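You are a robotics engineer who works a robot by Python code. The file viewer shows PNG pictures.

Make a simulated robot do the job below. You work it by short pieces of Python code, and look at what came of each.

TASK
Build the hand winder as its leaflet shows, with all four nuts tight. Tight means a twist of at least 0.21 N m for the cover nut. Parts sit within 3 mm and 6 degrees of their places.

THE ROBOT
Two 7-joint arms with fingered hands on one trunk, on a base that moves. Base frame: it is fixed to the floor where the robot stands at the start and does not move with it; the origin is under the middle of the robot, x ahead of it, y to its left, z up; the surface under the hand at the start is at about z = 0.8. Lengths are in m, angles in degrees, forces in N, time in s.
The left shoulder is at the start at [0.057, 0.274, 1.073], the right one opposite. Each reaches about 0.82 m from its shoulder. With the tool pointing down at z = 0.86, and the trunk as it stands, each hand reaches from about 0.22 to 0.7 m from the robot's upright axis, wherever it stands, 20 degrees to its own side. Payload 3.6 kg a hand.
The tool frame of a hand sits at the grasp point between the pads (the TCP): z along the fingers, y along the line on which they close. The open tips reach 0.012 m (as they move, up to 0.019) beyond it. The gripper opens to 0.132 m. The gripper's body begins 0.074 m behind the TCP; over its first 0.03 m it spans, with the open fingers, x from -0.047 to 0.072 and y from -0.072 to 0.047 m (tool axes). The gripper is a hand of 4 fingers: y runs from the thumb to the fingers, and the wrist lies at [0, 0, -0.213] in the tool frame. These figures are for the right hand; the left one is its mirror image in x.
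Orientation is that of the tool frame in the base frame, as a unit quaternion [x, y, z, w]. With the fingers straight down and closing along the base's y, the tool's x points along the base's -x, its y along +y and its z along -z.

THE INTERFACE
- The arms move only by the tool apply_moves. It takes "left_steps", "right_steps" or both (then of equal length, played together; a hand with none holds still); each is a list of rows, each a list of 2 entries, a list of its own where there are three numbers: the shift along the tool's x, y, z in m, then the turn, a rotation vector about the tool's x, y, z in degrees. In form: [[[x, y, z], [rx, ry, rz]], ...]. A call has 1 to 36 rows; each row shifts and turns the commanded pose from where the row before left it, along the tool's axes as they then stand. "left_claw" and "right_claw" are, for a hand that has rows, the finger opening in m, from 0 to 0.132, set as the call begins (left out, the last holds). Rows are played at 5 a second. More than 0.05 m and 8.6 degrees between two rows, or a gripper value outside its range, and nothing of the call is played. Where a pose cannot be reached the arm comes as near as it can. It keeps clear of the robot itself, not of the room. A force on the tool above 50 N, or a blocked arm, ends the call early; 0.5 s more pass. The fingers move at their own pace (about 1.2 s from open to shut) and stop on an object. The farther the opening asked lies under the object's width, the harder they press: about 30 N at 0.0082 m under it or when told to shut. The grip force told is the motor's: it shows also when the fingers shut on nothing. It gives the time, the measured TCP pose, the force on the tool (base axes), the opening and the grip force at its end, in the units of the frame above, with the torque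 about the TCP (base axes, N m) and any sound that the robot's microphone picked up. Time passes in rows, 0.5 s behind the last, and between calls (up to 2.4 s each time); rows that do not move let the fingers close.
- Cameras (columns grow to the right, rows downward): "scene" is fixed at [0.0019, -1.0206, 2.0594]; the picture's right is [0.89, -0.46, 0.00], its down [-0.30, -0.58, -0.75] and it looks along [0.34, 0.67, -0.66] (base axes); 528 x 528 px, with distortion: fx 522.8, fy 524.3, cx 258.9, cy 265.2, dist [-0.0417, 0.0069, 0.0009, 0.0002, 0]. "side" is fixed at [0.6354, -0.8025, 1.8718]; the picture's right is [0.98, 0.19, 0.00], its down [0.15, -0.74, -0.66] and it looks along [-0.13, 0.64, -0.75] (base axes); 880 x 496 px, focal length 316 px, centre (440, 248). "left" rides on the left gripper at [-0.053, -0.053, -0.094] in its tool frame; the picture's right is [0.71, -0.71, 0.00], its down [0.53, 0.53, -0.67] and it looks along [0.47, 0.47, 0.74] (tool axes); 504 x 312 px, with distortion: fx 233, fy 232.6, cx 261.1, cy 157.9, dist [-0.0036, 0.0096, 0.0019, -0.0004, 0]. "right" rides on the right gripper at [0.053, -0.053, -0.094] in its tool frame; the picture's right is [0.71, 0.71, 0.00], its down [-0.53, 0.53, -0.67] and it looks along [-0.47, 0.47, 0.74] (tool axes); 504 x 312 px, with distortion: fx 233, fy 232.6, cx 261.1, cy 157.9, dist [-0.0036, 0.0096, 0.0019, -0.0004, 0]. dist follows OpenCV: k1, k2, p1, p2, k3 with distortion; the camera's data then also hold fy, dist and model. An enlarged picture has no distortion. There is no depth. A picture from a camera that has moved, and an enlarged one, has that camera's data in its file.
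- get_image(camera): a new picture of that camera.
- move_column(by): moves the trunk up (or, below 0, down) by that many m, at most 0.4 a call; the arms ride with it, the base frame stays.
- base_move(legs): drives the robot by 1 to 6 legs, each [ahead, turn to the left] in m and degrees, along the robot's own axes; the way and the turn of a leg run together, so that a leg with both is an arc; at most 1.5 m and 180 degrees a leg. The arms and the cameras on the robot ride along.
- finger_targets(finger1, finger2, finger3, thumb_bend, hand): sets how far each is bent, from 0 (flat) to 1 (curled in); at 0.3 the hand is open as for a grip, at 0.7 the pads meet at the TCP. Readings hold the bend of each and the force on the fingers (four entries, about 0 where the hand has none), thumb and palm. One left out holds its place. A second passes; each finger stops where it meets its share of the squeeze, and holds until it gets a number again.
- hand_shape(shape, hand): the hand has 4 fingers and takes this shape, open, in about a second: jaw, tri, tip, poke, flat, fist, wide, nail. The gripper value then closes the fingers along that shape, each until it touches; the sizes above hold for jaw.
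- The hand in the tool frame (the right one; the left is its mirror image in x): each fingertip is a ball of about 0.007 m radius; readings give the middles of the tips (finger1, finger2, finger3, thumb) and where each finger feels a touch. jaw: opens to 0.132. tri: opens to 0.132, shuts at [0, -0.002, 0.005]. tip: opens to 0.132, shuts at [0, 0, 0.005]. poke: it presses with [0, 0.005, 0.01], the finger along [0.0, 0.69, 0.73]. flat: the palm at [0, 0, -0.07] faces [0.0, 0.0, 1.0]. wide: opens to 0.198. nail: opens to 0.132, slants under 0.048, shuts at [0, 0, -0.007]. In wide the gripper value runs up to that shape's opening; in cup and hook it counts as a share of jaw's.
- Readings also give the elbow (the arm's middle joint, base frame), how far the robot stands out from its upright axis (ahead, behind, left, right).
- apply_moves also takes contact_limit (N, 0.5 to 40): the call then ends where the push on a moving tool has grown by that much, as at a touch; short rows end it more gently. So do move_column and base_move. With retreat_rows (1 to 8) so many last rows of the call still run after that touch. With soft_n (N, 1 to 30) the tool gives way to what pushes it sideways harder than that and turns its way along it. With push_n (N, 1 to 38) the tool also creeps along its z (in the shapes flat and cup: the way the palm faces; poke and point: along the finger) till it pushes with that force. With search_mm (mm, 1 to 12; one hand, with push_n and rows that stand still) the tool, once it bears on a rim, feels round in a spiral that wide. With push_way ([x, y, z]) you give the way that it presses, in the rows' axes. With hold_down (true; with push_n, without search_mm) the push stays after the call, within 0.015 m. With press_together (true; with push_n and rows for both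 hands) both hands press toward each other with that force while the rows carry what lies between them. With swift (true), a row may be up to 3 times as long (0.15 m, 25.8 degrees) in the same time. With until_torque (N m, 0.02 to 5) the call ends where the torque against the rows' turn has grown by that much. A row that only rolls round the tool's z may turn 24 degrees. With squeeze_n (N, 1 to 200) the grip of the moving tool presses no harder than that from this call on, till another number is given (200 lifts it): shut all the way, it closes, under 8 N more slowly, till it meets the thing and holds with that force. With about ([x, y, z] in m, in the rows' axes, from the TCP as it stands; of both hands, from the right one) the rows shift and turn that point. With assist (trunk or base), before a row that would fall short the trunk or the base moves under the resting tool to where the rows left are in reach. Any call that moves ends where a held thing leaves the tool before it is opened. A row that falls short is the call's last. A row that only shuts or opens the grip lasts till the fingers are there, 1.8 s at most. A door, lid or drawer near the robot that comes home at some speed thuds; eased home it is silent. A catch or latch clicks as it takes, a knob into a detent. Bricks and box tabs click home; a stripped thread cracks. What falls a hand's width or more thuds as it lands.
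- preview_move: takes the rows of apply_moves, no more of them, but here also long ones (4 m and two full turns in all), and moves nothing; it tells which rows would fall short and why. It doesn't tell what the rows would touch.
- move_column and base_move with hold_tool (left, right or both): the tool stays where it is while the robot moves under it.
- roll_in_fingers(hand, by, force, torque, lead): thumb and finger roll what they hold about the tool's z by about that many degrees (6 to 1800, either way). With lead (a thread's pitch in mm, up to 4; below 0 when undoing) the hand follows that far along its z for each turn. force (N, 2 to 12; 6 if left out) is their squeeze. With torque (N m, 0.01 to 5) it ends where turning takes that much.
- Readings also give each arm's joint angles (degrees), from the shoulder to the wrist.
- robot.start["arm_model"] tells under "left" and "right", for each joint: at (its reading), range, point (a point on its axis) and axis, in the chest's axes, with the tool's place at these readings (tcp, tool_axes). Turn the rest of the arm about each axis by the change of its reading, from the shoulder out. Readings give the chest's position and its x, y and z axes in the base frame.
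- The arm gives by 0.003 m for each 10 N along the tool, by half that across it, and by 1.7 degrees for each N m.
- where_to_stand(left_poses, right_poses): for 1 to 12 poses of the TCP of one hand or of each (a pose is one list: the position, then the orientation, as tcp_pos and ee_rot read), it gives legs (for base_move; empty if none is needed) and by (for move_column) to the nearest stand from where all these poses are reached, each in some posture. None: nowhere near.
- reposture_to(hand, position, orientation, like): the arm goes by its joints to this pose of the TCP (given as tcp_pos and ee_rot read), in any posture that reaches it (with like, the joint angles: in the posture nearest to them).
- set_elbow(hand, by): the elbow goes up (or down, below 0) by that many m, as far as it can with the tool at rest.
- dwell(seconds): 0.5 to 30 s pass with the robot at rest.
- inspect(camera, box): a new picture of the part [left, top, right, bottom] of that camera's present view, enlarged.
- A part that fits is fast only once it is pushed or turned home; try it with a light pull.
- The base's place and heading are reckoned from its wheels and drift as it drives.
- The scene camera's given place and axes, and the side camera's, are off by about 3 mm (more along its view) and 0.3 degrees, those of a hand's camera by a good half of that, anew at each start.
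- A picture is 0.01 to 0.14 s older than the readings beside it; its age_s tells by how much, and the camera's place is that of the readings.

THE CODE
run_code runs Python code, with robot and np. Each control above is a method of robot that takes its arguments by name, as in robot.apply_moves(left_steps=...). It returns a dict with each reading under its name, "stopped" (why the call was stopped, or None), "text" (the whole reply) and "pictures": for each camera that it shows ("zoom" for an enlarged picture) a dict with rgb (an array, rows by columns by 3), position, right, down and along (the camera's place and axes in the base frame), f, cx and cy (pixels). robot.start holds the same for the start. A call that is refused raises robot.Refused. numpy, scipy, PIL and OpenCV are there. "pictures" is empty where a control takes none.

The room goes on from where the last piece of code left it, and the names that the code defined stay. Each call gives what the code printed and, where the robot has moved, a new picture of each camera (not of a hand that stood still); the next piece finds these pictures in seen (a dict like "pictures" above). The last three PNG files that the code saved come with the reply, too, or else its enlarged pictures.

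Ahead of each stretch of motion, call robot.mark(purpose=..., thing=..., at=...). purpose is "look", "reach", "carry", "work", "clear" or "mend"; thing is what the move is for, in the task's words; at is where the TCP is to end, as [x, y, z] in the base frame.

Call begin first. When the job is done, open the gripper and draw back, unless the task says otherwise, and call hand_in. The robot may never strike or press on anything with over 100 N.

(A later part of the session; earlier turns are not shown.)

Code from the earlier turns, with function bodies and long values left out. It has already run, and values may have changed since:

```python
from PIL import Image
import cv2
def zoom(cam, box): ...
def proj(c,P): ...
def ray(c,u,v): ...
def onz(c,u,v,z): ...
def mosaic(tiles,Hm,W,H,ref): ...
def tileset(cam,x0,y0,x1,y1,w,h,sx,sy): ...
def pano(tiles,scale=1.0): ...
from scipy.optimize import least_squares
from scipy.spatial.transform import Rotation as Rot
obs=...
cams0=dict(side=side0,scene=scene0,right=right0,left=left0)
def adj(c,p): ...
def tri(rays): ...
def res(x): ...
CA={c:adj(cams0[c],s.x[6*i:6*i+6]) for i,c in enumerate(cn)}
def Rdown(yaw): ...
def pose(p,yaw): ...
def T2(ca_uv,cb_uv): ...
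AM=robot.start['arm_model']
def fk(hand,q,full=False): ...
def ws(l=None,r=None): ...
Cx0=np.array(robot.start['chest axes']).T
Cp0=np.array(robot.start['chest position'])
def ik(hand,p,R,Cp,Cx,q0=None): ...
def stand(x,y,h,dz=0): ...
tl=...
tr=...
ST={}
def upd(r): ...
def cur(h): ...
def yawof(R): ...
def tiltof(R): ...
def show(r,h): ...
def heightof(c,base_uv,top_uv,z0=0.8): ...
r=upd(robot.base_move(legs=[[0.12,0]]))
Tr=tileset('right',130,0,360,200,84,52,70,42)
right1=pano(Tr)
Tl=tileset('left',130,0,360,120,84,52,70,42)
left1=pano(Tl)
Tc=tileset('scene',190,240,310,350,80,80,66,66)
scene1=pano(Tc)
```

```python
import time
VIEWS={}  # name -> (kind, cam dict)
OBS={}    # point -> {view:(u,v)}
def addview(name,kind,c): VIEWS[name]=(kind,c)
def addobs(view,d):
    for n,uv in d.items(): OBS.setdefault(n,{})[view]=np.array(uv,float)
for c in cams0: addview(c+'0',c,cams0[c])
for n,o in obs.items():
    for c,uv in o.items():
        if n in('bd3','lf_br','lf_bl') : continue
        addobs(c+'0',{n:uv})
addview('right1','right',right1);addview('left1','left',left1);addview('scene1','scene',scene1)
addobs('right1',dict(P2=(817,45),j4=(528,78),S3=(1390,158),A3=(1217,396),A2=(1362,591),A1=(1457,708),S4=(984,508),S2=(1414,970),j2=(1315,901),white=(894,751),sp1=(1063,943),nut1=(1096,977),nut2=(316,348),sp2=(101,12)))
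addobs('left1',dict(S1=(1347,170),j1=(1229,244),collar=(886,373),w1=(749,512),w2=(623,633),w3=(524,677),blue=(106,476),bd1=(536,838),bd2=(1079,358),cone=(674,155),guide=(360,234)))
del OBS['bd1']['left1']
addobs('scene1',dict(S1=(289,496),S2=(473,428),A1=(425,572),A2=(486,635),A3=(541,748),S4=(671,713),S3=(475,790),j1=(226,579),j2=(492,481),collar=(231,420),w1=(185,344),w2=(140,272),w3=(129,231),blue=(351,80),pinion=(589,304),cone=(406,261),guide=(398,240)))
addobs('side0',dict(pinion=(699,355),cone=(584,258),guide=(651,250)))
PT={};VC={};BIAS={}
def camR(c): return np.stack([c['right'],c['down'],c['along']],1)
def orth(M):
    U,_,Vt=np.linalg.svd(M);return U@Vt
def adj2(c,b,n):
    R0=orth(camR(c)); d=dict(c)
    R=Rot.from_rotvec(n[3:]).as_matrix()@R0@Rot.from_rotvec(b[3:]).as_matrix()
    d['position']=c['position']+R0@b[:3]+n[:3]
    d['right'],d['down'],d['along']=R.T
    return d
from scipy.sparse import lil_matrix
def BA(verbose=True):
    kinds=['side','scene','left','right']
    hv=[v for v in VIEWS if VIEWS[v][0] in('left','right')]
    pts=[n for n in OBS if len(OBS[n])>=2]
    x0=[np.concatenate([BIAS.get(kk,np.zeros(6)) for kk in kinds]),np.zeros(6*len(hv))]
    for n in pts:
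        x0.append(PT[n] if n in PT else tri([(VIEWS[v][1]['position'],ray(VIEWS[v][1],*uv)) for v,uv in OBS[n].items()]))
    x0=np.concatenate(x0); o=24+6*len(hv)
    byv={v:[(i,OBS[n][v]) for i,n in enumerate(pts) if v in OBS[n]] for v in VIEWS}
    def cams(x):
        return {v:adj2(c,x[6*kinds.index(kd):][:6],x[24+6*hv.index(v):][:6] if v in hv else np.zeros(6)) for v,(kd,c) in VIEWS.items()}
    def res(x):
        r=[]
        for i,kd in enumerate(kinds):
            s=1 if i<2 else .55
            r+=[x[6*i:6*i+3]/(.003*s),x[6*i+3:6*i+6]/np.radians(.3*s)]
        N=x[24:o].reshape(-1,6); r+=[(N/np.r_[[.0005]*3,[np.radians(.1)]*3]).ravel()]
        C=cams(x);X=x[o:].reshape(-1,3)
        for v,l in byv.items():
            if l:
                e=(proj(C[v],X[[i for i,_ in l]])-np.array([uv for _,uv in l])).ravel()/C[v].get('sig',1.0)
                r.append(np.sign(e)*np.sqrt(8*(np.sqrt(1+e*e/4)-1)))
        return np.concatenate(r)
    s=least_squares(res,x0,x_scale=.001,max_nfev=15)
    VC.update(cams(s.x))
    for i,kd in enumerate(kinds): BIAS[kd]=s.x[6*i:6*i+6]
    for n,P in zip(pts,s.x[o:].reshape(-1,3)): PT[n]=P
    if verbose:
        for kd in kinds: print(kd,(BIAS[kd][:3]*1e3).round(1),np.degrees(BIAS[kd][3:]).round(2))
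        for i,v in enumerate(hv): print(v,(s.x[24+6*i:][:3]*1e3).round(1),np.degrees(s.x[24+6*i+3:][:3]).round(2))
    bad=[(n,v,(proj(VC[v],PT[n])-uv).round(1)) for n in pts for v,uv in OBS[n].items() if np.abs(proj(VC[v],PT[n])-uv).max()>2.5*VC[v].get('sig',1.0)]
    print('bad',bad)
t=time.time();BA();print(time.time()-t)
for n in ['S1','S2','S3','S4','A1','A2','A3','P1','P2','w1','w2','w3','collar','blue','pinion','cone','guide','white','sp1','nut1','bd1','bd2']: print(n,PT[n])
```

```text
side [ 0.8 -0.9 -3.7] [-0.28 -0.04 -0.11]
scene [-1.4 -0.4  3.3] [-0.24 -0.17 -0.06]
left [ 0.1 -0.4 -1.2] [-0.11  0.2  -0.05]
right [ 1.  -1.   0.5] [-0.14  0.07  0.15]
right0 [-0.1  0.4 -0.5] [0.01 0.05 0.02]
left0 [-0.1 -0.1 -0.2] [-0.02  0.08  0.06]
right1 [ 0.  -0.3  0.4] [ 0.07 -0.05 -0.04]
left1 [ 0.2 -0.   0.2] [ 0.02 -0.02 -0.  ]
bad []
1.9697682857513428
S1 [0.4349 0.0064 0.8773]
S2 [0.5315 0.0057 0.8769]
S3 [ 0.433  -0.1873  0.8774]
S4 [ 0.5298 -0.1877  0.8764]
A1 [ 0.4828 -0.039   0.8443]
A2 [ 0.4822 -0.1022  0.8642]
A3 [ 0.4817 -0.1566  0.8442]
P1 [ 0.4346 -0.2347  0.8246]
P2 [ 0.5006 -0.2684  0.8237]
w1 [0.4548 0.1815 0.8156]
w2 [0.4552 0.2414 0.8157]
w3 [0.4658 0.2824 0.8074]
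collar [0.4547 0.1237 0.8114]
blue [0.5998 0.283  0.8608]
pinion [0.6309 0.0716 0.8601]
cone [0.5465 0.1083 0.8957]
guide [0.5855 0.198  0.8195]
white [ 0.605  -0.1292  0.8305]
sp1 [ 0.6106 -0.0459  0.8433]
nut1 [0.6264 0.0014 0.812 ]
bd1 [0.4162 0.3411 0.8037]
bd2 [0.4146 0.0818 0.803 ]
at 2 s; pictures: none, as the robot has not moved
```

```python
from scipy.spatial.transform import Slerp
from scipy.ndimage import gaussian_filter1d
def plan(h,wps,v=0.04,w=8.0,rnd=0.02,n=None,start=None,ease=True,rotspan=(0,1)):
    """wps: list of positions; last entry (pos, R or yaw). returns list of poses"""
    p0,R0=cur(h) if start is None else start
    R1=wps[-1][1]
    R1=R0 if R1 is None else (R1 if isinstance(R1,Rot) else Rdown(R1))
    P=np.array([p0]+[np.array(x,float) for x in wps[:-1]]+[np.array(wps[-1][0],float)])
    # round corners with quadratic beziers
    pts=[P[0]]
    for i in range(1,len(P)-1):
        a=P[i-1]-P[i];b=P[i+1]-P[i];la=np.linalg.norm(a);lb=np.linalg.norm(b)
        ra=min(rnd,la*(0.5 if i>1 else 0.8));rb=min(rnd,lb*(0.5 if i<len(P)-2 else 0.8))
        A=P[i]+a/la*ra;B=P[i]+b/lb*rb
        for t in np.linspace(0,1,12): pts.append((1-t)**2*A+2*t*(1-t)*P[i]+t*t*B)
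    pts.append(P[-1]);pts=np.array(pts)
    s=np.r_[0,np.cumsum(np.linalg.norm(np.diff(pts,axis=0),axis=1))];L=max(s[-1],1e-9)
    rv=(R0.inv()*R1).as_rotvec();ang=np.degrees(np.linalg.norm(rv))
    def prof(n):
        if not ease or n<3: return np.arange(1,n+1)/n
        m=min(3,(n+1)//2)
        sp=np.minimum(np.minimum(np.arange(1,n+1),np.arange(n,0,-1))/m,1.0)
        return np.cumsum(sp)/sp.sum()
    def rp(u): return np.clip((u-rotspan[0])/(rotspan[1]-rotspan[0]),0,1)
    if n is None:
        n=1
        while np.diff(np.r_[0,prof(n)]).max()*L>v or np.diff(np.r_[0,rp(prof(n))]).max()*ang>w: n+=1
    U=prof(n)
    return [(np.array([np.interp(u*L,s,pts[:,j]) for j in range(3)]),R0*Rot.from_rotvec(rv*rp(u))) for u in U]
def rows(h,poses,start=None):
    p,R=cur(h) if start is None else start; out=[]
    for q,S in poses:
        out.append([R.inv().apply(q-p).tolist(),np.degrees((R.inv()*S).as_rotvec()).tolist()]);p,R=q,S
    return out
Z=[[0,0,0],[0,0,0]]
def go(h,wps,claw=None,hold=0,kw={},quiet=False,**k2):
    rw=rows(h,plan(h,wps,**k2))+[Z]*hold
    a={h+'_steps':rw,**kw}
    if claw is not None: a[h+'_claw']=claw
    r=upd(robot.apply_moves(**a))
    if not quiet: show(r,h)
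    extra(r); return r
STD=set(robot.start.keys())
def extra(r):
    for l in r['text'].split('\n'):
        if l.split(':')[0] not in STD and l.strip(): print('  >>',l)
def prev(h,wps,**k2):
    print(robot.preview_move(**{h+'_steps':rows(h,plan(h,wps,**k2))})['text'])
def go2(lw,rw_,lclaw=None,rclaw=None,lk={},rk={},kw={}):
    A=plan('left',lw,**lk);B=plan('right',rw_,**rk);n=max(len(A),len(B))
    A=plan('left',lw,**{**lk,'n':n});B=plan('right',rw_,**{**rk,'n':n})
    a=dict(left_steps=rows('left',A),right_steps=rows('right',B),**kw)
    if lclaw is not None:a['left_claw']=lclaw
    if rclaw is not None:a['right_claw']=rclaw
    r=upd(robot.apply_moves(**a));show(r,'left');show(r,'right');extra(r);return r
w1=PT['w1']
lw=[[w1[0],w1[1],0.95],([w1[0],w1[1],0.86],-45)]; rw=[([0.46,-0.52,0.99],-10)]
prev('left',lw,rnd=.08);prev('right',rw)
robot.mark(purpose='reach',thing='first washer',at=[w1[0],w1[1],0.86])
r=go2(lw,rw,lclaw=0.04,lk=dict(rnd=.08))
```

```text
every row is in reach
left fingertips at the last pose, as now bent (base frame): [[0.505, 0.13, 0.855], [0.505, 0.233, 0.855], [0.402, 0.233, 0.855], [0.402, 0.13, 0.855]]
every row is in reach
right fingertips at the last pose, as now bent (base frame): [[0.388, -0.508, 0.986], [0.471, -0.449, 0.986], [0.53, -0.533, 0.986], [0.446, -0.592, 0.986]]
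left t 4.9 stop None p [0.4539 0.1801 0.858 ] yaw -45.2 tilt [-0.26 -0.02] F [0.6, 0.1, 0.1] M [0.02, -0.02, 0.02] w 0.0401 gf 0.1
   tips [[-0.0272, -0.0003, 0.0049], [-0.0001, 0.0268, 0.0046], [0.0273, 0.0004, 0.0041], [0.0007, -0.0273, 0.0049]] ff [0.0, 0.1, 0.0, 0.0, 0.0, 0.0] q [85.5, 61.4, -71.9, 133.4, -86.2, 85.8, -45.3] chest [0.137, -0.0002, 1.0468]
right t 4.9 stop None p [ 0.4587 -0.5202  0.9933] yaw -10.0 tilt [ 0.11 -0.01] F [-0.4, 1.2, 0.1] M [-0.02, 0.0, -0.01] w 0.1317 gf 0.0
   tips [[0.0724, 0.0, 0.0047], [-0.0007, 0.0723, 0.0051], [-0.0719, -0.0002, 0.0047], [0.0001, -0.0729, 0.0057]] ff [0.0, 0.0, 0.0, 0.1, 0.0, 0.1] q [78.5, 114.2, -63.0, 108.6, -67.9, 95.4, 116.0] chest [0.137, -0.0002, 1.0468]
  >> left joints allow a turn about the tool's z of: [120.0, -210.0]
  >> right joints allow a turn about the tool's z of: [50.0, -280.0]
at 5 s; pictures: scene, right, left, side
```

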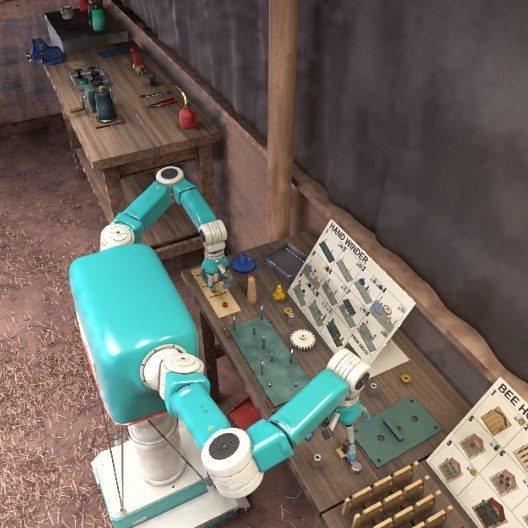

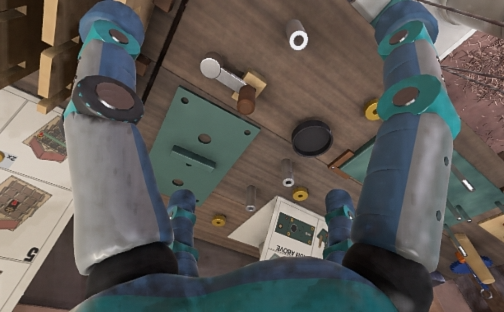

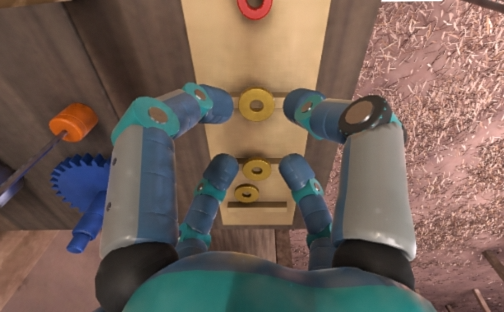

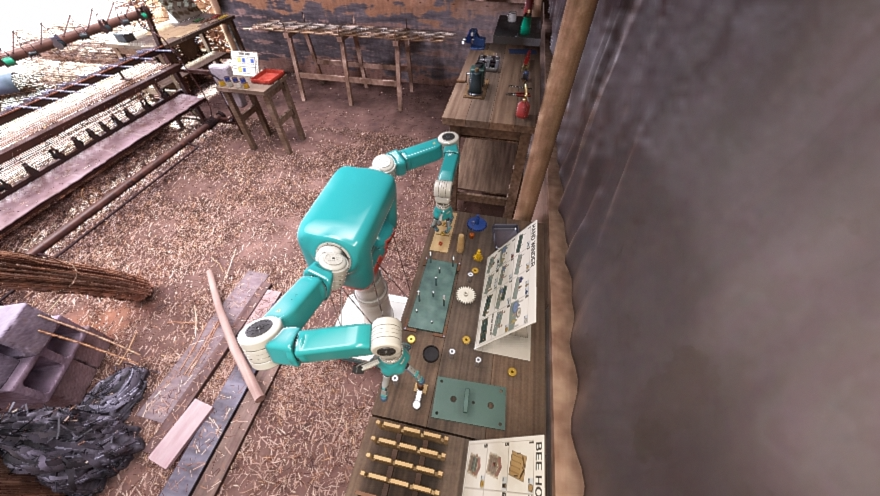

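```python
def shot(h,box,w=84,hh=52,scale=1.0):
    x0,y0,x1,y1=box;T=[]
    nx=max(1,int(np.ceil((x1-x0-w)/(w-10)))+1);ny=max(1,int(np.ceil((y1-y0-hh)/(hh-8)))+1)
    for y in np.linspace(y0,max(y0,y1-hh),ny).round():
        for x in np.linspace(x0,max(x0,x1-w),nx).round(): T.append(zoom(h,[x,y,x+w,y+hh]))
    c=pano(T,scale)
    if h in('left','right'): c['tcp']=cur(h);c['tips']=np.array(ST[h+'_fingertips'])
    return c
def save(c,name='a.png',s=1.0):
    im=c['rgb'] if isinstance(c,dict) else c
    if s!=1: im=cv2.resize(im,None,fx=s,fy=s,interpolation=cv2.INTER_AREA)
    Image.fromarray(im).save(name)
left2=shot('left',[190,0,330,235]);save(left2,'a.png')
right2=shot('right',[140,10,390,235],126,78);save(right2,'b.png')
print(left2['rgb'].shape,right2['rgb'].shape)
```

```text
(1409, 839, 3) (899, 998, 3)
at 5 s; pictures: a.png, b.png
```

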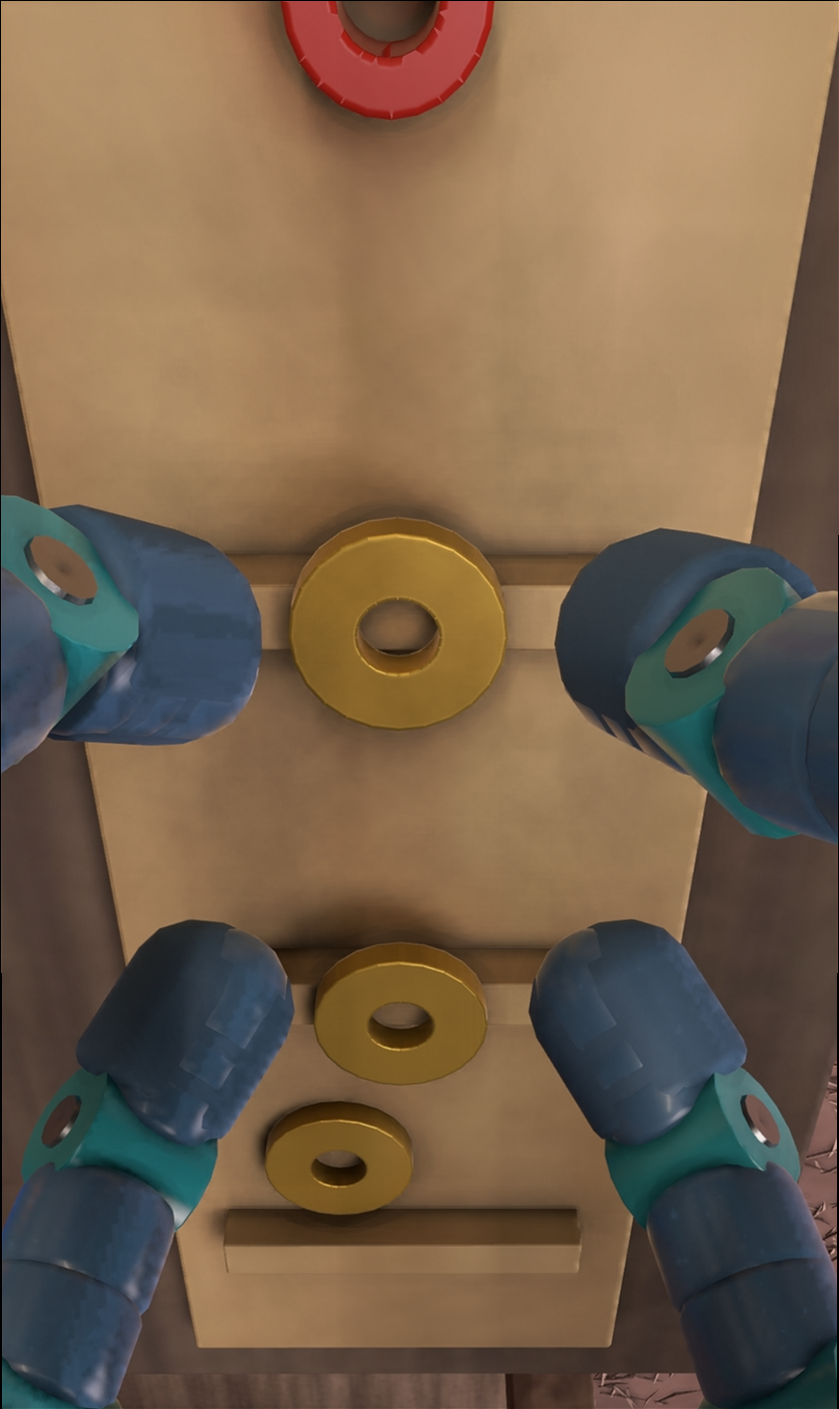

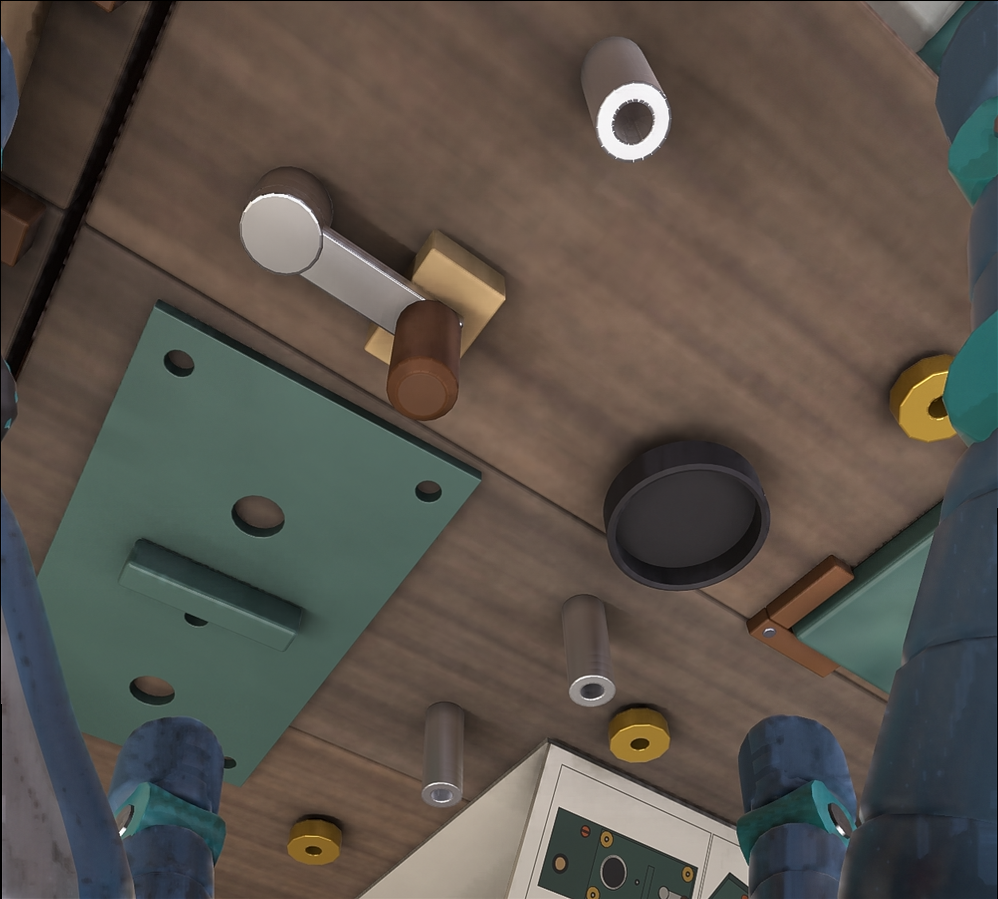

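```python
addview('left2','left',left2);addview('right2','right',right2)
addobs('left2',dict(w1=(398,636),w2=(401,1025),w3=(339,1168),bd1=(612,1346)))
addobs('right2',dict(sp4=(633,121),hub=(281,235),knob=(422,394),c4=(179,363),c1=(428,491),cA1=(258,515),cA3=(152,690),drum=(687,527),sp2=(592,690),sp3=(442,795),nut2=(639,743),nut4=(314,850),j4=(769,632)))
BA()
for n in ['w1','w2','w3','bd1']: print(n,PT[n])
def mount(h):
    # nominal camera in tool frame
    s=1 if h=='right' else -1
    al=np.array([-s*.4723,.4723,.7443]);al/=np.linalg.norm(al);ri=np.array([1,s,0])/2**.5
    return dict(position=np.array([s*.0532,-.0532,-.0932]),right=ri,down=np.cross(al,ri),along=al)
def toolcam(h,c):
    d={**c,**mount(h)}; return adj2(d,BIAS[h],np.zeros(6))
def circ(c,P,r,n=60):
    t=np.linspace(0,2*np.pi,n,endpoint=False); return proj(c,np.array(P)+r*np.stack([np.cos(t),np.sin(t),0*t],1))
def draw(im,uv,col=(255,0,0),closed=True):
    cv2.polylines(im,[np.int32(np.round(uv*16))],closed,col,1,cv2.LINE_AA,4)
def sphere(c,P,r):
    d=P-c['position'];L=np.linalg.norm(d);d/=L;e1=np.cross(d,[0,0,1.]);e1/=np.linalg.norm(e1);e2=np.cross(d,e1)
    t=np.linspace(0,2*np.pi,50)[:,None]; return proj(c,P-d*r*r/L+r*np.sqrt(1-(r/L)**2)*(np.cos(t)*e1+np.sin(t)*e2))
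im=left2['rgb'].copy(); tc=toolcam('left',left2)
for T in left2['tips']: draw(im,sphere(tc,T,.007),(0,255,0))
draw(im,circ(VC['left2'],PT['w1'],.012));draw(im,circ(VC['left2'],PT['w1'],.0045))
save(im[480:1120],'a.png')
p,R=cur('left'); print(R.inv().apply(left2['position']-p))
```

```text
side [ 0.6 -1.  -2.8] [-0.3  -0.03 -0.04]
scene [-2.5 -0.8  5. ] [-0.26 -0.1  -0.01]
left [ 1.3 -0.8 -1.7] [-0.06  0.16 -0.01]
right [ 0.2 -0.9  0.2] [-0.14  0.06  0.2 ]
right0 [-0.2  0.4 -0.4] [0.01 0.06 0.01]
left0 [-0.  -0.1 -0.1] [-0.02  0.05  0.06]
right1 [-0.2 -0.4  0.4] [ 0.06 -0.01 -0.04]
left1 [ 0.3 -0.1  0.3] [ 0.02 -0.02 -0.01]
left2 [-0.2  0.1 -0.1] [-0.    0.02 -0.01]
right2 [ 0.4 -0.1 -0.1] [-0.   -0.04 -0.01]
bad []
w1 [0.4553 0.1796 0.8167]
w2 [0.4558 0.2393 0.817 ]
w3 [0.4664 0.2803 0.8087]
bd1 [0.4169 0.3386 0.8051]
[-0.0533 -0.0527 -0.0934]
at 5 s; pictures: a.png
```

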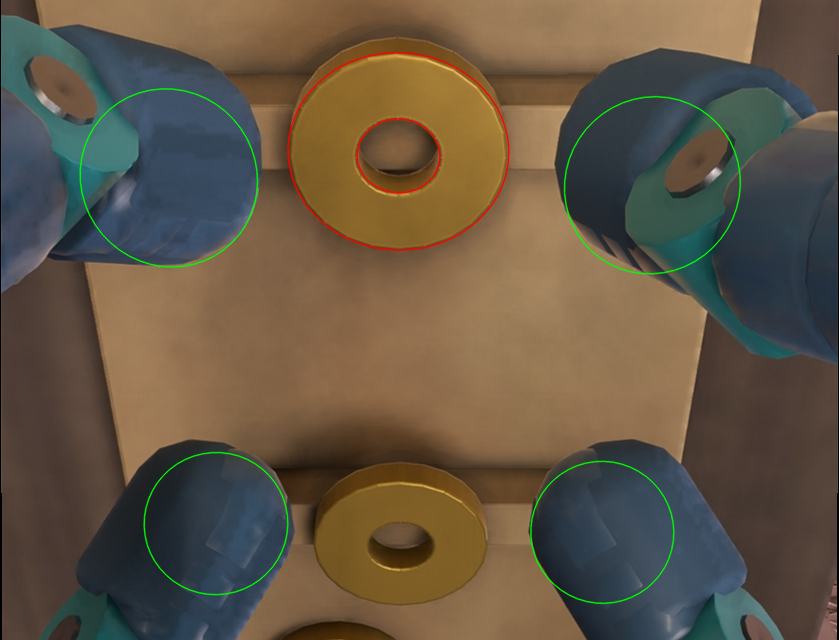

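```python
def tcp_from_cam(h,C):
    tc=toolcam(h,{}); Rt=camR(C)@camR(tc).T
    return C['position']-Rt@tc['position'],Rot.from_matrix(orth(Rt))
pe,Re=tcp_from_cam('left',VC['left2']);print(pe,yawof(Re),tiltof(Re))
p,R=cur('left'); pm=(pe+p)/2
tgt=np.array([PT['w1'][0],PT['w1'][1],0.8192])
robot.mark(purpose='reach',thing='first washer',at=tgt.tolist())
r=go('left',[(tgt+p-pm,-45)],v=0.02)
def grip(h,sq,w=0.0,n=1,**kw):
    r=upd(robot.apply_moves(**{h+'_steps':[Z]*n,h+'_claw':w},squeeze_n=sq,**kw));show(r,h);extra(r);return r
r=grip('left',8)
c=shot('left',[205,85,315,190]);save(c)
```

```text
[0.4542 0.1806 0.8582] -45.22159440152016 [-0.253   0.0233]
left t 6.4 stop None p [0.4548 0.1817 0.8237] yaw -44.7 tilt [ 0.27 -0.24] F [-0.3, 0.0, 0.2] M [0.0, 0.01, 0.0] w 0.0401 gf 0.0
   tips [[-0.0272, -0.0003, 0.0049], [-0.0001, 0.0268, 0.0046], [0.0273, 0.0004, 0.0041], [0.0007, -0.0273, 0.0049]] ff [0.0, 0.0, 0.0, 0.1, 0.0, 0.1] q [81.2, 60.0, -74.9, 133.3, -93.2, 83.6, -44.3] chest [0.137, -0.0002, 1.0468]
  >> left joints allow a turn about the tool's z of: [120.0, -210.0]
left t 7.7 stop None p [0.4549 0.1818 0.8237] yaw -44.7 tilt [ 0.17 -0.19] F [0.1, 0.3, 0.1] M [0.0, 0.01, 0.02] w 0.0191 gf 8.7
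   tips [[-0.017, 0.0, 0.0048], [0.0007, 0.017, 0.0066], [0.0159, -0.0005, 0.0047], [-0.0002, -0.0164, 0.0058]] ff [4.1, 4.4, 3.4, 0.1, 4.0, 0.1] q [81.2, 60.0, -74.9, 133.3, -93.2, 83.6, -44.3] chest [0.1371, -0.0002, 1.0468]
  >> left_mean force: [-0.08, -0.02, 0.4]
  >> left_touch: [[-0.0123, 0.0, 0.0041], [-0.0009, 0.0136, 0.0063], [0.0118, 0.0006, 0.0054], [0.0, -0.011, 0.0061]]
  >> right_mean force: [0.18, -0.01, -0.17]
  >> left joints allow a turn about the tool's z of: [120.0, -210.0]
at 8 s; pictures: scene, left, side, a.png
```

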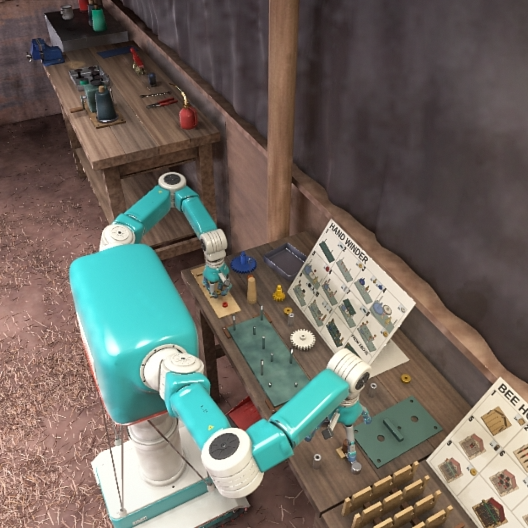

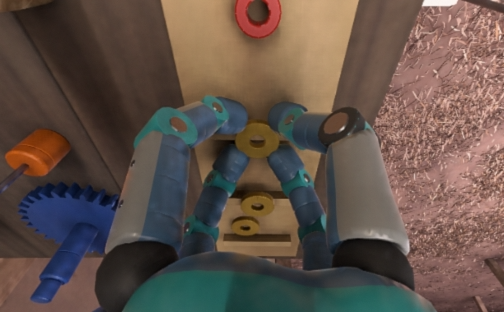

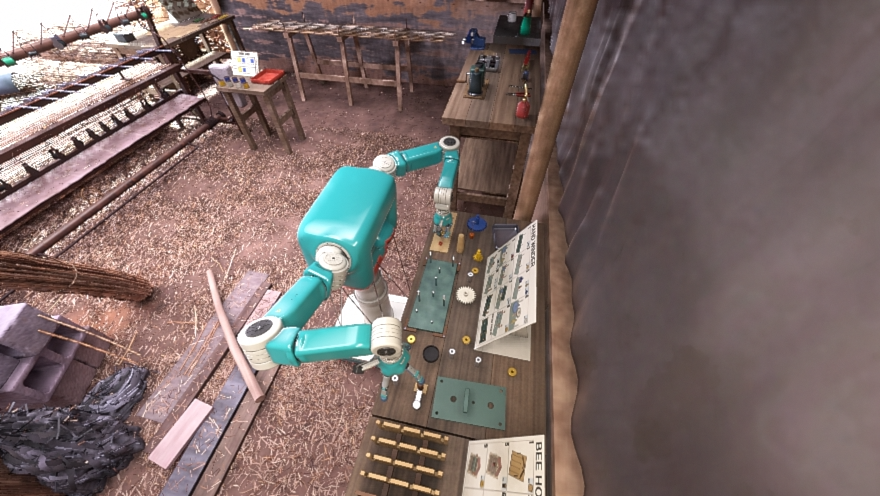

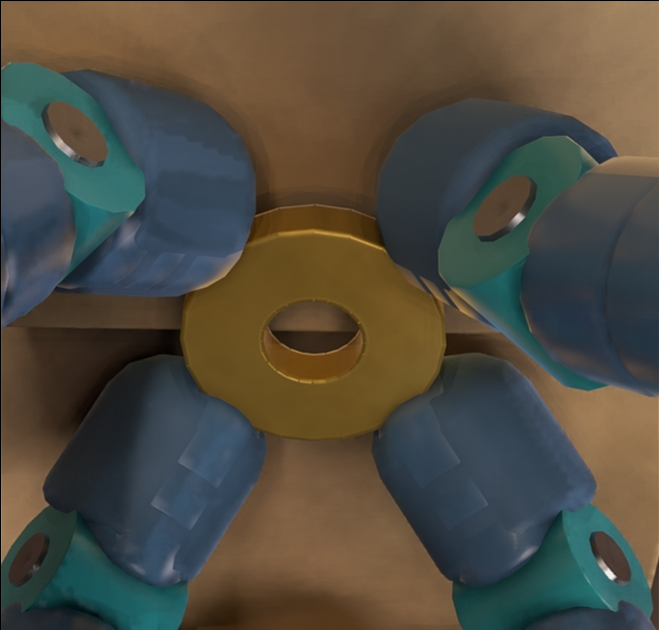

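```python
from scipy.ndimage import map_coordinates
def fitcirc(c,P,radii,free='xy',rng=(10,5,2.5),sectors=None,dz=None,pol=None,ret=False):
    """fit horizontal concentric circles (radii at P[2]+dz) to colour edges"""
    im=cv2.GaussianBlur(c['rgb'].astype(np.float32),(0,0),1.0);P=np.array(P,float);radii=np.array(radii,float)
    dz=np.zeros(len(radii)) if dz is None else np.array(dz)
    th=np.linspace(0,2*np.pi,72,endpoint=False);E=np.stack([np.cos(th),np.sin(th),0*th],1)
    for R_ in rng:
        M=[]
        for j,r in enumerate(radii):
            uv=proj(c,P+[0,0,dz[j]]+r*E);tg=np.roll(uv,-1,0)-np.roll(uv,1,0);nr=np.stack([tg[:,1],-tg[:,0]],1);nr/=np.linalg.norm(nr,axis=1)[:,None]
            nr*=np.sign(((uv-uv.mean(0))*nr).sum(1))[:,None]
            s=np.arange(-R_-1,R_+1.01,.25);S=uv[:,None]+nr[:,None]*s[None,:,None]
            V=np.stack([map_coordinates(im[...,ch],[S[...,1],S[...,0]],order=1,mode='nearest') for ch in range(3)],-1)
            D=V[:,8:]-V[:,:-8];G=np.linalg.norm(D,axis=2)
            if pol is not None and pol[j]: G=np.clip(D.sum(2)*pol[j],0,None)
            i=G.argmax(1);ang=np.degrees(np.arctan2(-nr[:,1],nr[:,0]))%360
            for a_ in range(72):
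                if G[a_,i[a_]]<6: continue
                if sectors is not None and sectors[j] is not None and not any((ang[a_]-lo)%360<=(hi-lo)%360 for lo,hi in sectors[j]): continue
                M.append((j,a_,S[a_,i[a_]+4],nr[a_]))
        J=np.array([m[0] for m in M]);A_=np.array([m[1] for m in M]);U=np.array([m[2] for m in M]);N=np.array([m[3] for m in M])
        def unp(x):
            Q=P.copy();rr=radii.copy();Q[:2]+=x[:2];i=2
            if 'z' in free: Q[2]+=x[2];i=3
            if 'r' in free: rr=rr+x[i:]
            return Q,rr
        def f(x):
            Q,rr=unp(x);return ((proj(c,Q+np.outer(dz[J],[0,0,1])+rr[J][:,None]*E[A_])-U)*N).sum(1)
        s_=least_squares(f,np.zeros(2+('z' in free)+len(radii)*('r' in free)),loss='cauchy',f_scale=0.8,x_scale=1e-3)
        P,radii=unp(s_.x)
    e=np.abs(s_.fun)
    if ret: return P,radii,(e<1.5).mean()
    print('fit',P,radii,'inl %.2f'%(e<1.5).mean(),len(e));return P,radii
left3=shot('left',[215,0,305,245])
print(left3['position'],tcp_from_cam('left',adj2(left3,BIAS['left'],np.zeros(6)))[0])
c3=adj2(left3,BIAS['left'],np.zeros(6))
Pw,rw_=fitcirc(VC['left2'],PT['w1'],[.0117,.0045],'xyr',sectors=[[(180,359)],None])
fitcirc(VC['left2'],PT['w2'],[.0117,.0045],'xyr',sectors=[[(180,359)],None])
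for n in('w2','w3'):
    print(n,PT[n]);fitcirc(c3,PT[n],rw_,'xyz',rng=(16,8,3),sectors=[[(180,359)],None])
print('collar',PT['collar']);fitcirc(c3,PT['collar'],[.0092],'xyr',rng=(16,8,3))
tc=toolcam('left',left3)
Q,_=fitcirc(tc,[0,0,0.0035],rw_,'xyz',rng=(16,8,3),sectors=[[(180,200),(255,285),(340,359)],None])
im=left3['rgb'].copy()
for n in('w2','w3','collar'): draw(im,circ(c3,PT[n],.0116 if n!='collar' else .009))
draw(im,circ(tc,Q,rw_[0]));draw(im,circ(tc,Q,rw_[1]))
save(im,s=0.7)
```

```text
[0.4548 0.1073 0.9155] [0.4548 0.1821 0.822 ]
fit [0.4553 0.1797 0.8167] [0.0116 0.0047] inl 0.96 109
fit [0.4559 0.2394 0.817 ] [0.0121 0.0046] inl 1.00 109
w2 [0.4558 0.2393 0.817 ]
fit [0.4555 0.239  0.8178] [0.0116 0.0047] inl 0.61 109
w3 [0.4664 0.2803 0.8087]
fit [0.466  0.2804 0.8092] [0.0116 0.0047] inl 0.63 108
collar [0.4552 0.122  0.8126]
fit [0.4549 0.1232 0.8126] [0.0089] inl 0.92 52
fit [-0.0006  0.      0.0041] [0.0116 0.0047] inl 0.59 85
at 8 s; pictures: a.png
```

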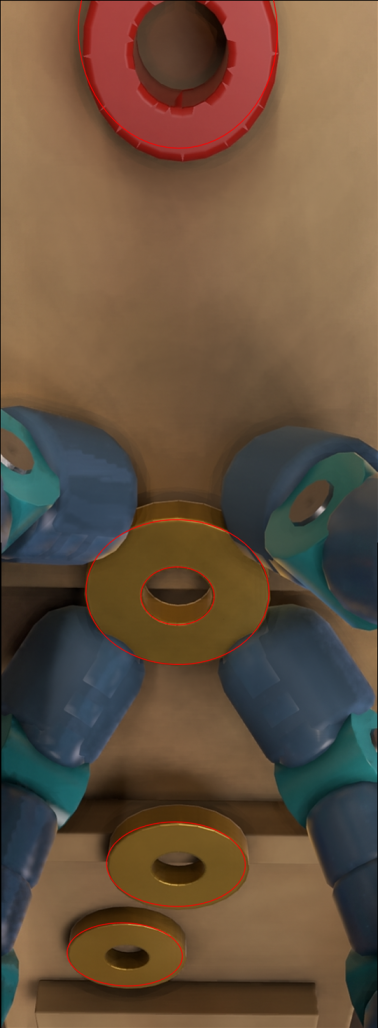

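```python
CMD={}
CMD['left']=(np.array([0.4552,0.1813,0.8215]),Rdown(0)*Rot.from_quat([0.001,1,0,0]).inv()*Rdown(-45)*left2['tcp'][1].inv()*Rdown(-45))
CMD['right']=(np.array([0.4595,-0.520,0.9915]),Rdown(-10))
print(yawof(CMD['left'][1]),tiltof(CMD['left'][1]))
def play(plans,claws={},kw={},hold=0,quiet=False):
    a=dict(kw)
    for h,pl in plans.items():
        a[h+'_steps']=rows(h,pl,CMD[h])+[Z]*hold
        if claws.get(h) is not None: a[h+'_claw']=claws[h]
    r=upd(robot.apply_moves(**a))
    for h,pl in plans.items():
        if r['stopped'] or any(x in kw for x in('push_n','soft_n')): CMD[h]=cur(h)
        else: CMD[h]=pl[-1]
        if not quiet: show(r,h)
        print('   meas-cmd mm',((cur(h)[0]-pl[-1][0])*1e3).round(1))
    extra(r);return r
def go(h,wps,claw=None,hold=0,kw={},quiet=False,**k2):
    return play({h:plan(h,wps,start=CMD[h],**k2)},{h:claw},kw,hold,quiet)
def go2(lw,rw_,lclaw=None,rclaw=None,lk={},rk={},kw={}):
    n=max(len(plan('left',lw,start=CMD['left'],**lk)),len(plan('right',rw_,start=CMD['right'],**rk)))
    return play({'left':plan('left',lw,start=CMD['left'],**{**lk,'n':n}),'right':plan('right',rw_,start=CMD['right'],**{**rk,'n':n})},{'left':lclaw,'right':rclaw},kw)
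def prev(h,wps,**k2):
    t=robot.preview_move(**{h+'_steps':rows(h,plan(h,wps,start=CMD[h],**k2),CMD[h])})['text'];print(t.split('\n')[0] if t.startswith('every') else t);return t.startswith('every')
def extra(r):
    for l in r['text'].split('\n'):
        kk=l.split(':')[0]
        if kk not in STD and l.strip() and 'joints allow' not in kk: print('  >>',l)
def at(P,z): return [P[0],P[1],z]
p=CMD['left'][0];A3=PT['A3']
wp=[at(p,0.915),at(A3,0.915),(at(A3,0.870),-45)]
if prev('left',wp,rnd=.04):
    robot.mark(purpose='carry',thing='first washer to the pinion axle',at=at(A3,0.825))
    r=go('left',wp,rnd=.04)
    left4=shot('left',[150,0,370,200],scale=1);save(left4,s=0.8)
```

```text
-44.70711681678101 [0.2556 0.0191]
left hand would fall short: row 12, 13 (row 12: the arm would meet the robot's body; short by 0.011 m and 0.0 degrees; the last pose is in reach with the trunk moved by -0.2 m; with assist the robot looks for a place from which the rows are in reach)
left fingertips at the last pose, as now bent (base frame): [[0.493, -0.17, 0.865], [0.493, -0.146, 0.864], [0.47, -0.147, 0.865], [0.47, -0.17, 0.864]]
at 8 s; pictures: scene, side
```

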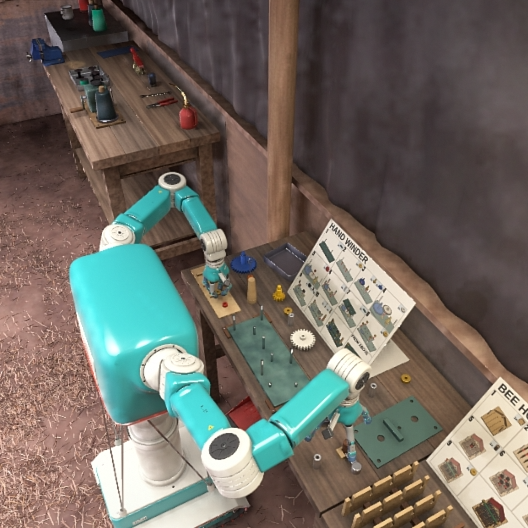

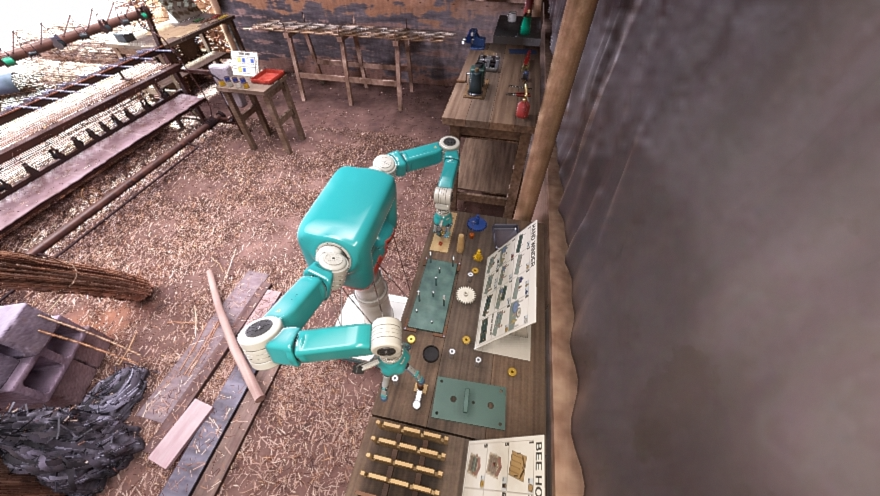

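```python
def rotb(P,deg,c=(0.12,0.0)):
    # where world point P appears if the base turned by deg (to left)
    Rz=Rot.from_euler('z',-deg,degrees=True);C=np.array([c[0],c[1],0]);return Rz.apply(np.array(P)-C)+C
p=CMD['left'][0]
for deg in(-3,-6,-9):
    a=rotb(PT['A3'],deg);print(deg,a)
    prev('left',[at(p,0.93),at(a,0.93),(at(a,0.82),-45-deg)],rnd=.02)
pin=PT['pinion']
prev('right',[(at(pin,0.95),-10)]);prev('right',[at(pin,0.95),(at(pin,0.84),-10)])
a=zoom('scene',[130,380,290,528]);save(a,'a.png')
a=adj2(a,BIAS['scene'],np.zeros(6))
```

```text
-3 [ 0.4895 -0.1384  0.8453]
every row is in reach
-6 [ 0.4963 -0.1189  0.8453]
every row is in reach
-9 [ 0.502  -0.099   0.8453]
every row is in reach
every row is in reach
every row is in reach
at 8 s; pictures: scene, side, a.png
```

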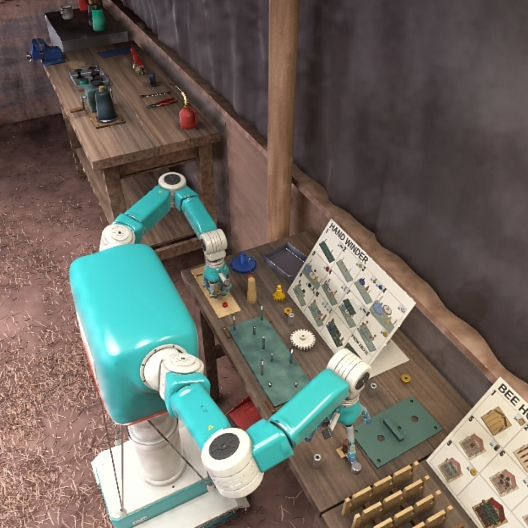

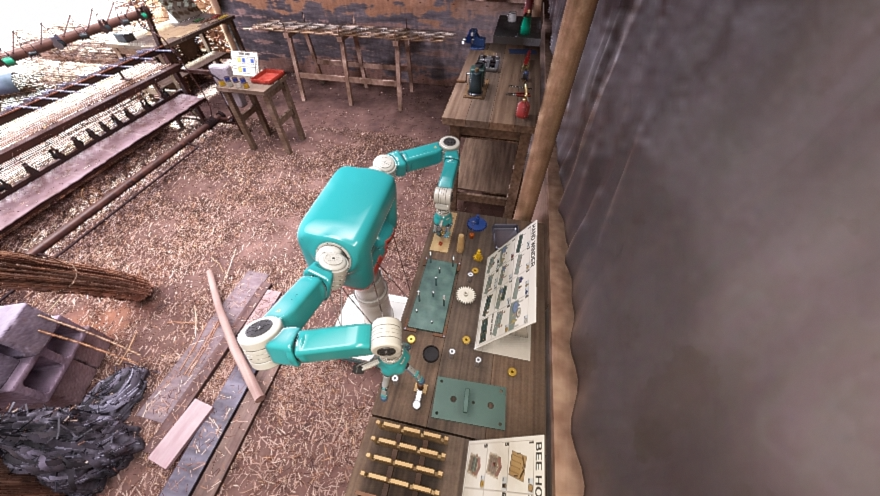

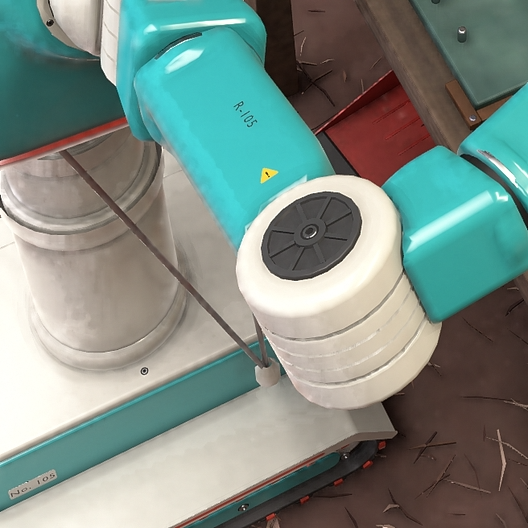

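```python
p=CMD['left'][0];a=rotb(PT['A3'],-5)
wp=[at(p,0.905),(at(a,0.90),-40)]
if prev('left',wp,rnd=.04):
    robot.mark(purpose='carry',thing='first washer to the pinion axle',at=at(PT['A3'],0.825))
    r=go('left',wp,rnd=.04)
    before={h:cur(h) for h in CMD}
    r=upd(robot.base_move(legs=[[0,-5]]));show(r,'left');show(r,'right');print(ST['robot x, y, heading'],ST['chest axes'])
    left4=shot('left',[150,0,370,200],scale=1);save(left4,s=0.8)
```

```text
every row is in reach
left t 10.5 stop None p [ 0.494  -0.1272  0.9008] yaw -40.2 tilt [-0.18  0.19] F [0.4, 0.5, 0.5] M [0.0, -0.02, -0.03] w 0.0189 gf 8.3
   tips [[-0.0154, -0.0007, 0.0032], [-0.0005, 0.0143, 0.0037], [0.015, -0.0006, 0.0045], [-0.0003, -0.0128, 0.0047]] ff [6.7, 5.5, 7.3, 0.1, 5.1, 0.0] q [105.8, 5.5, -72.7, 74.5, -82.5, 90.2, -39.9] chest [0.1368, -0.0012, 1.0508]
   meas-cmd mm [-0.1 -1.8  0.8]
  >> left_touch: [[-0.0126, 0.0003, 0.004], [0.0001, 0.0114, 0.0039], [0.0098, 0.0019, 0.0042], [-0.0001, -0.0114, 0.0048]]
left t 12.0 stop None p [ 0.4804 -0.1538  0.9001] yaw -45.4 tilt [-0.06  0.15] F [0.4, -0.5, -0.1] M [0.04, -0.01, 0.01] w 0.0189 gf 7.8
   tips [[-0.0154, -0.0007, 0.0032], [-0.0005, 0.0143, 0.0037], [0.015, -0.0006, 0.0045], [-0.0003, -0.0128, 0.0047]] ff [6.9, 5.4, 7.3, 0.0, 5.0, 0.0] q [105.8, 5.6, -72.7, 74.8, -82.6, 90.1, -39.8] chest [0.1377, 0.0027, 1.0517]
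right t 12.0 stop None p [ 0.4116 -0.5442  0.9921] yaw -15.2 tilt [ 0.11 -0.02] F [-0.2, 0.7, 0.5] M [-0.01, 0.03, 0.0] w 0.1317 gf 0.0
   tips [[0.0724, 0.0, 0.0047], [-0.0007, 0.0723, 0.0051], [-0.0719, -0.0002, 0.0047], [0.0001, -0.0729, 0.0057]] ff [0.0, 0.1, 0.0, 0.0, 0.0, 0.1] q [78.0, 114.2, -63.6, 109.0, -68.1, 94.5, 116.0] chest [0.1377, 0.0027, 1.0517]
[0.1258, 0.0054, -5.0] [[0.993, -0.0906, -0.0764], [0.0908, 0.9959, 0.0001], [0.076, -0.007, 0.9971]]
at 12 s; pictures: scene, right, left, side, a.png
```

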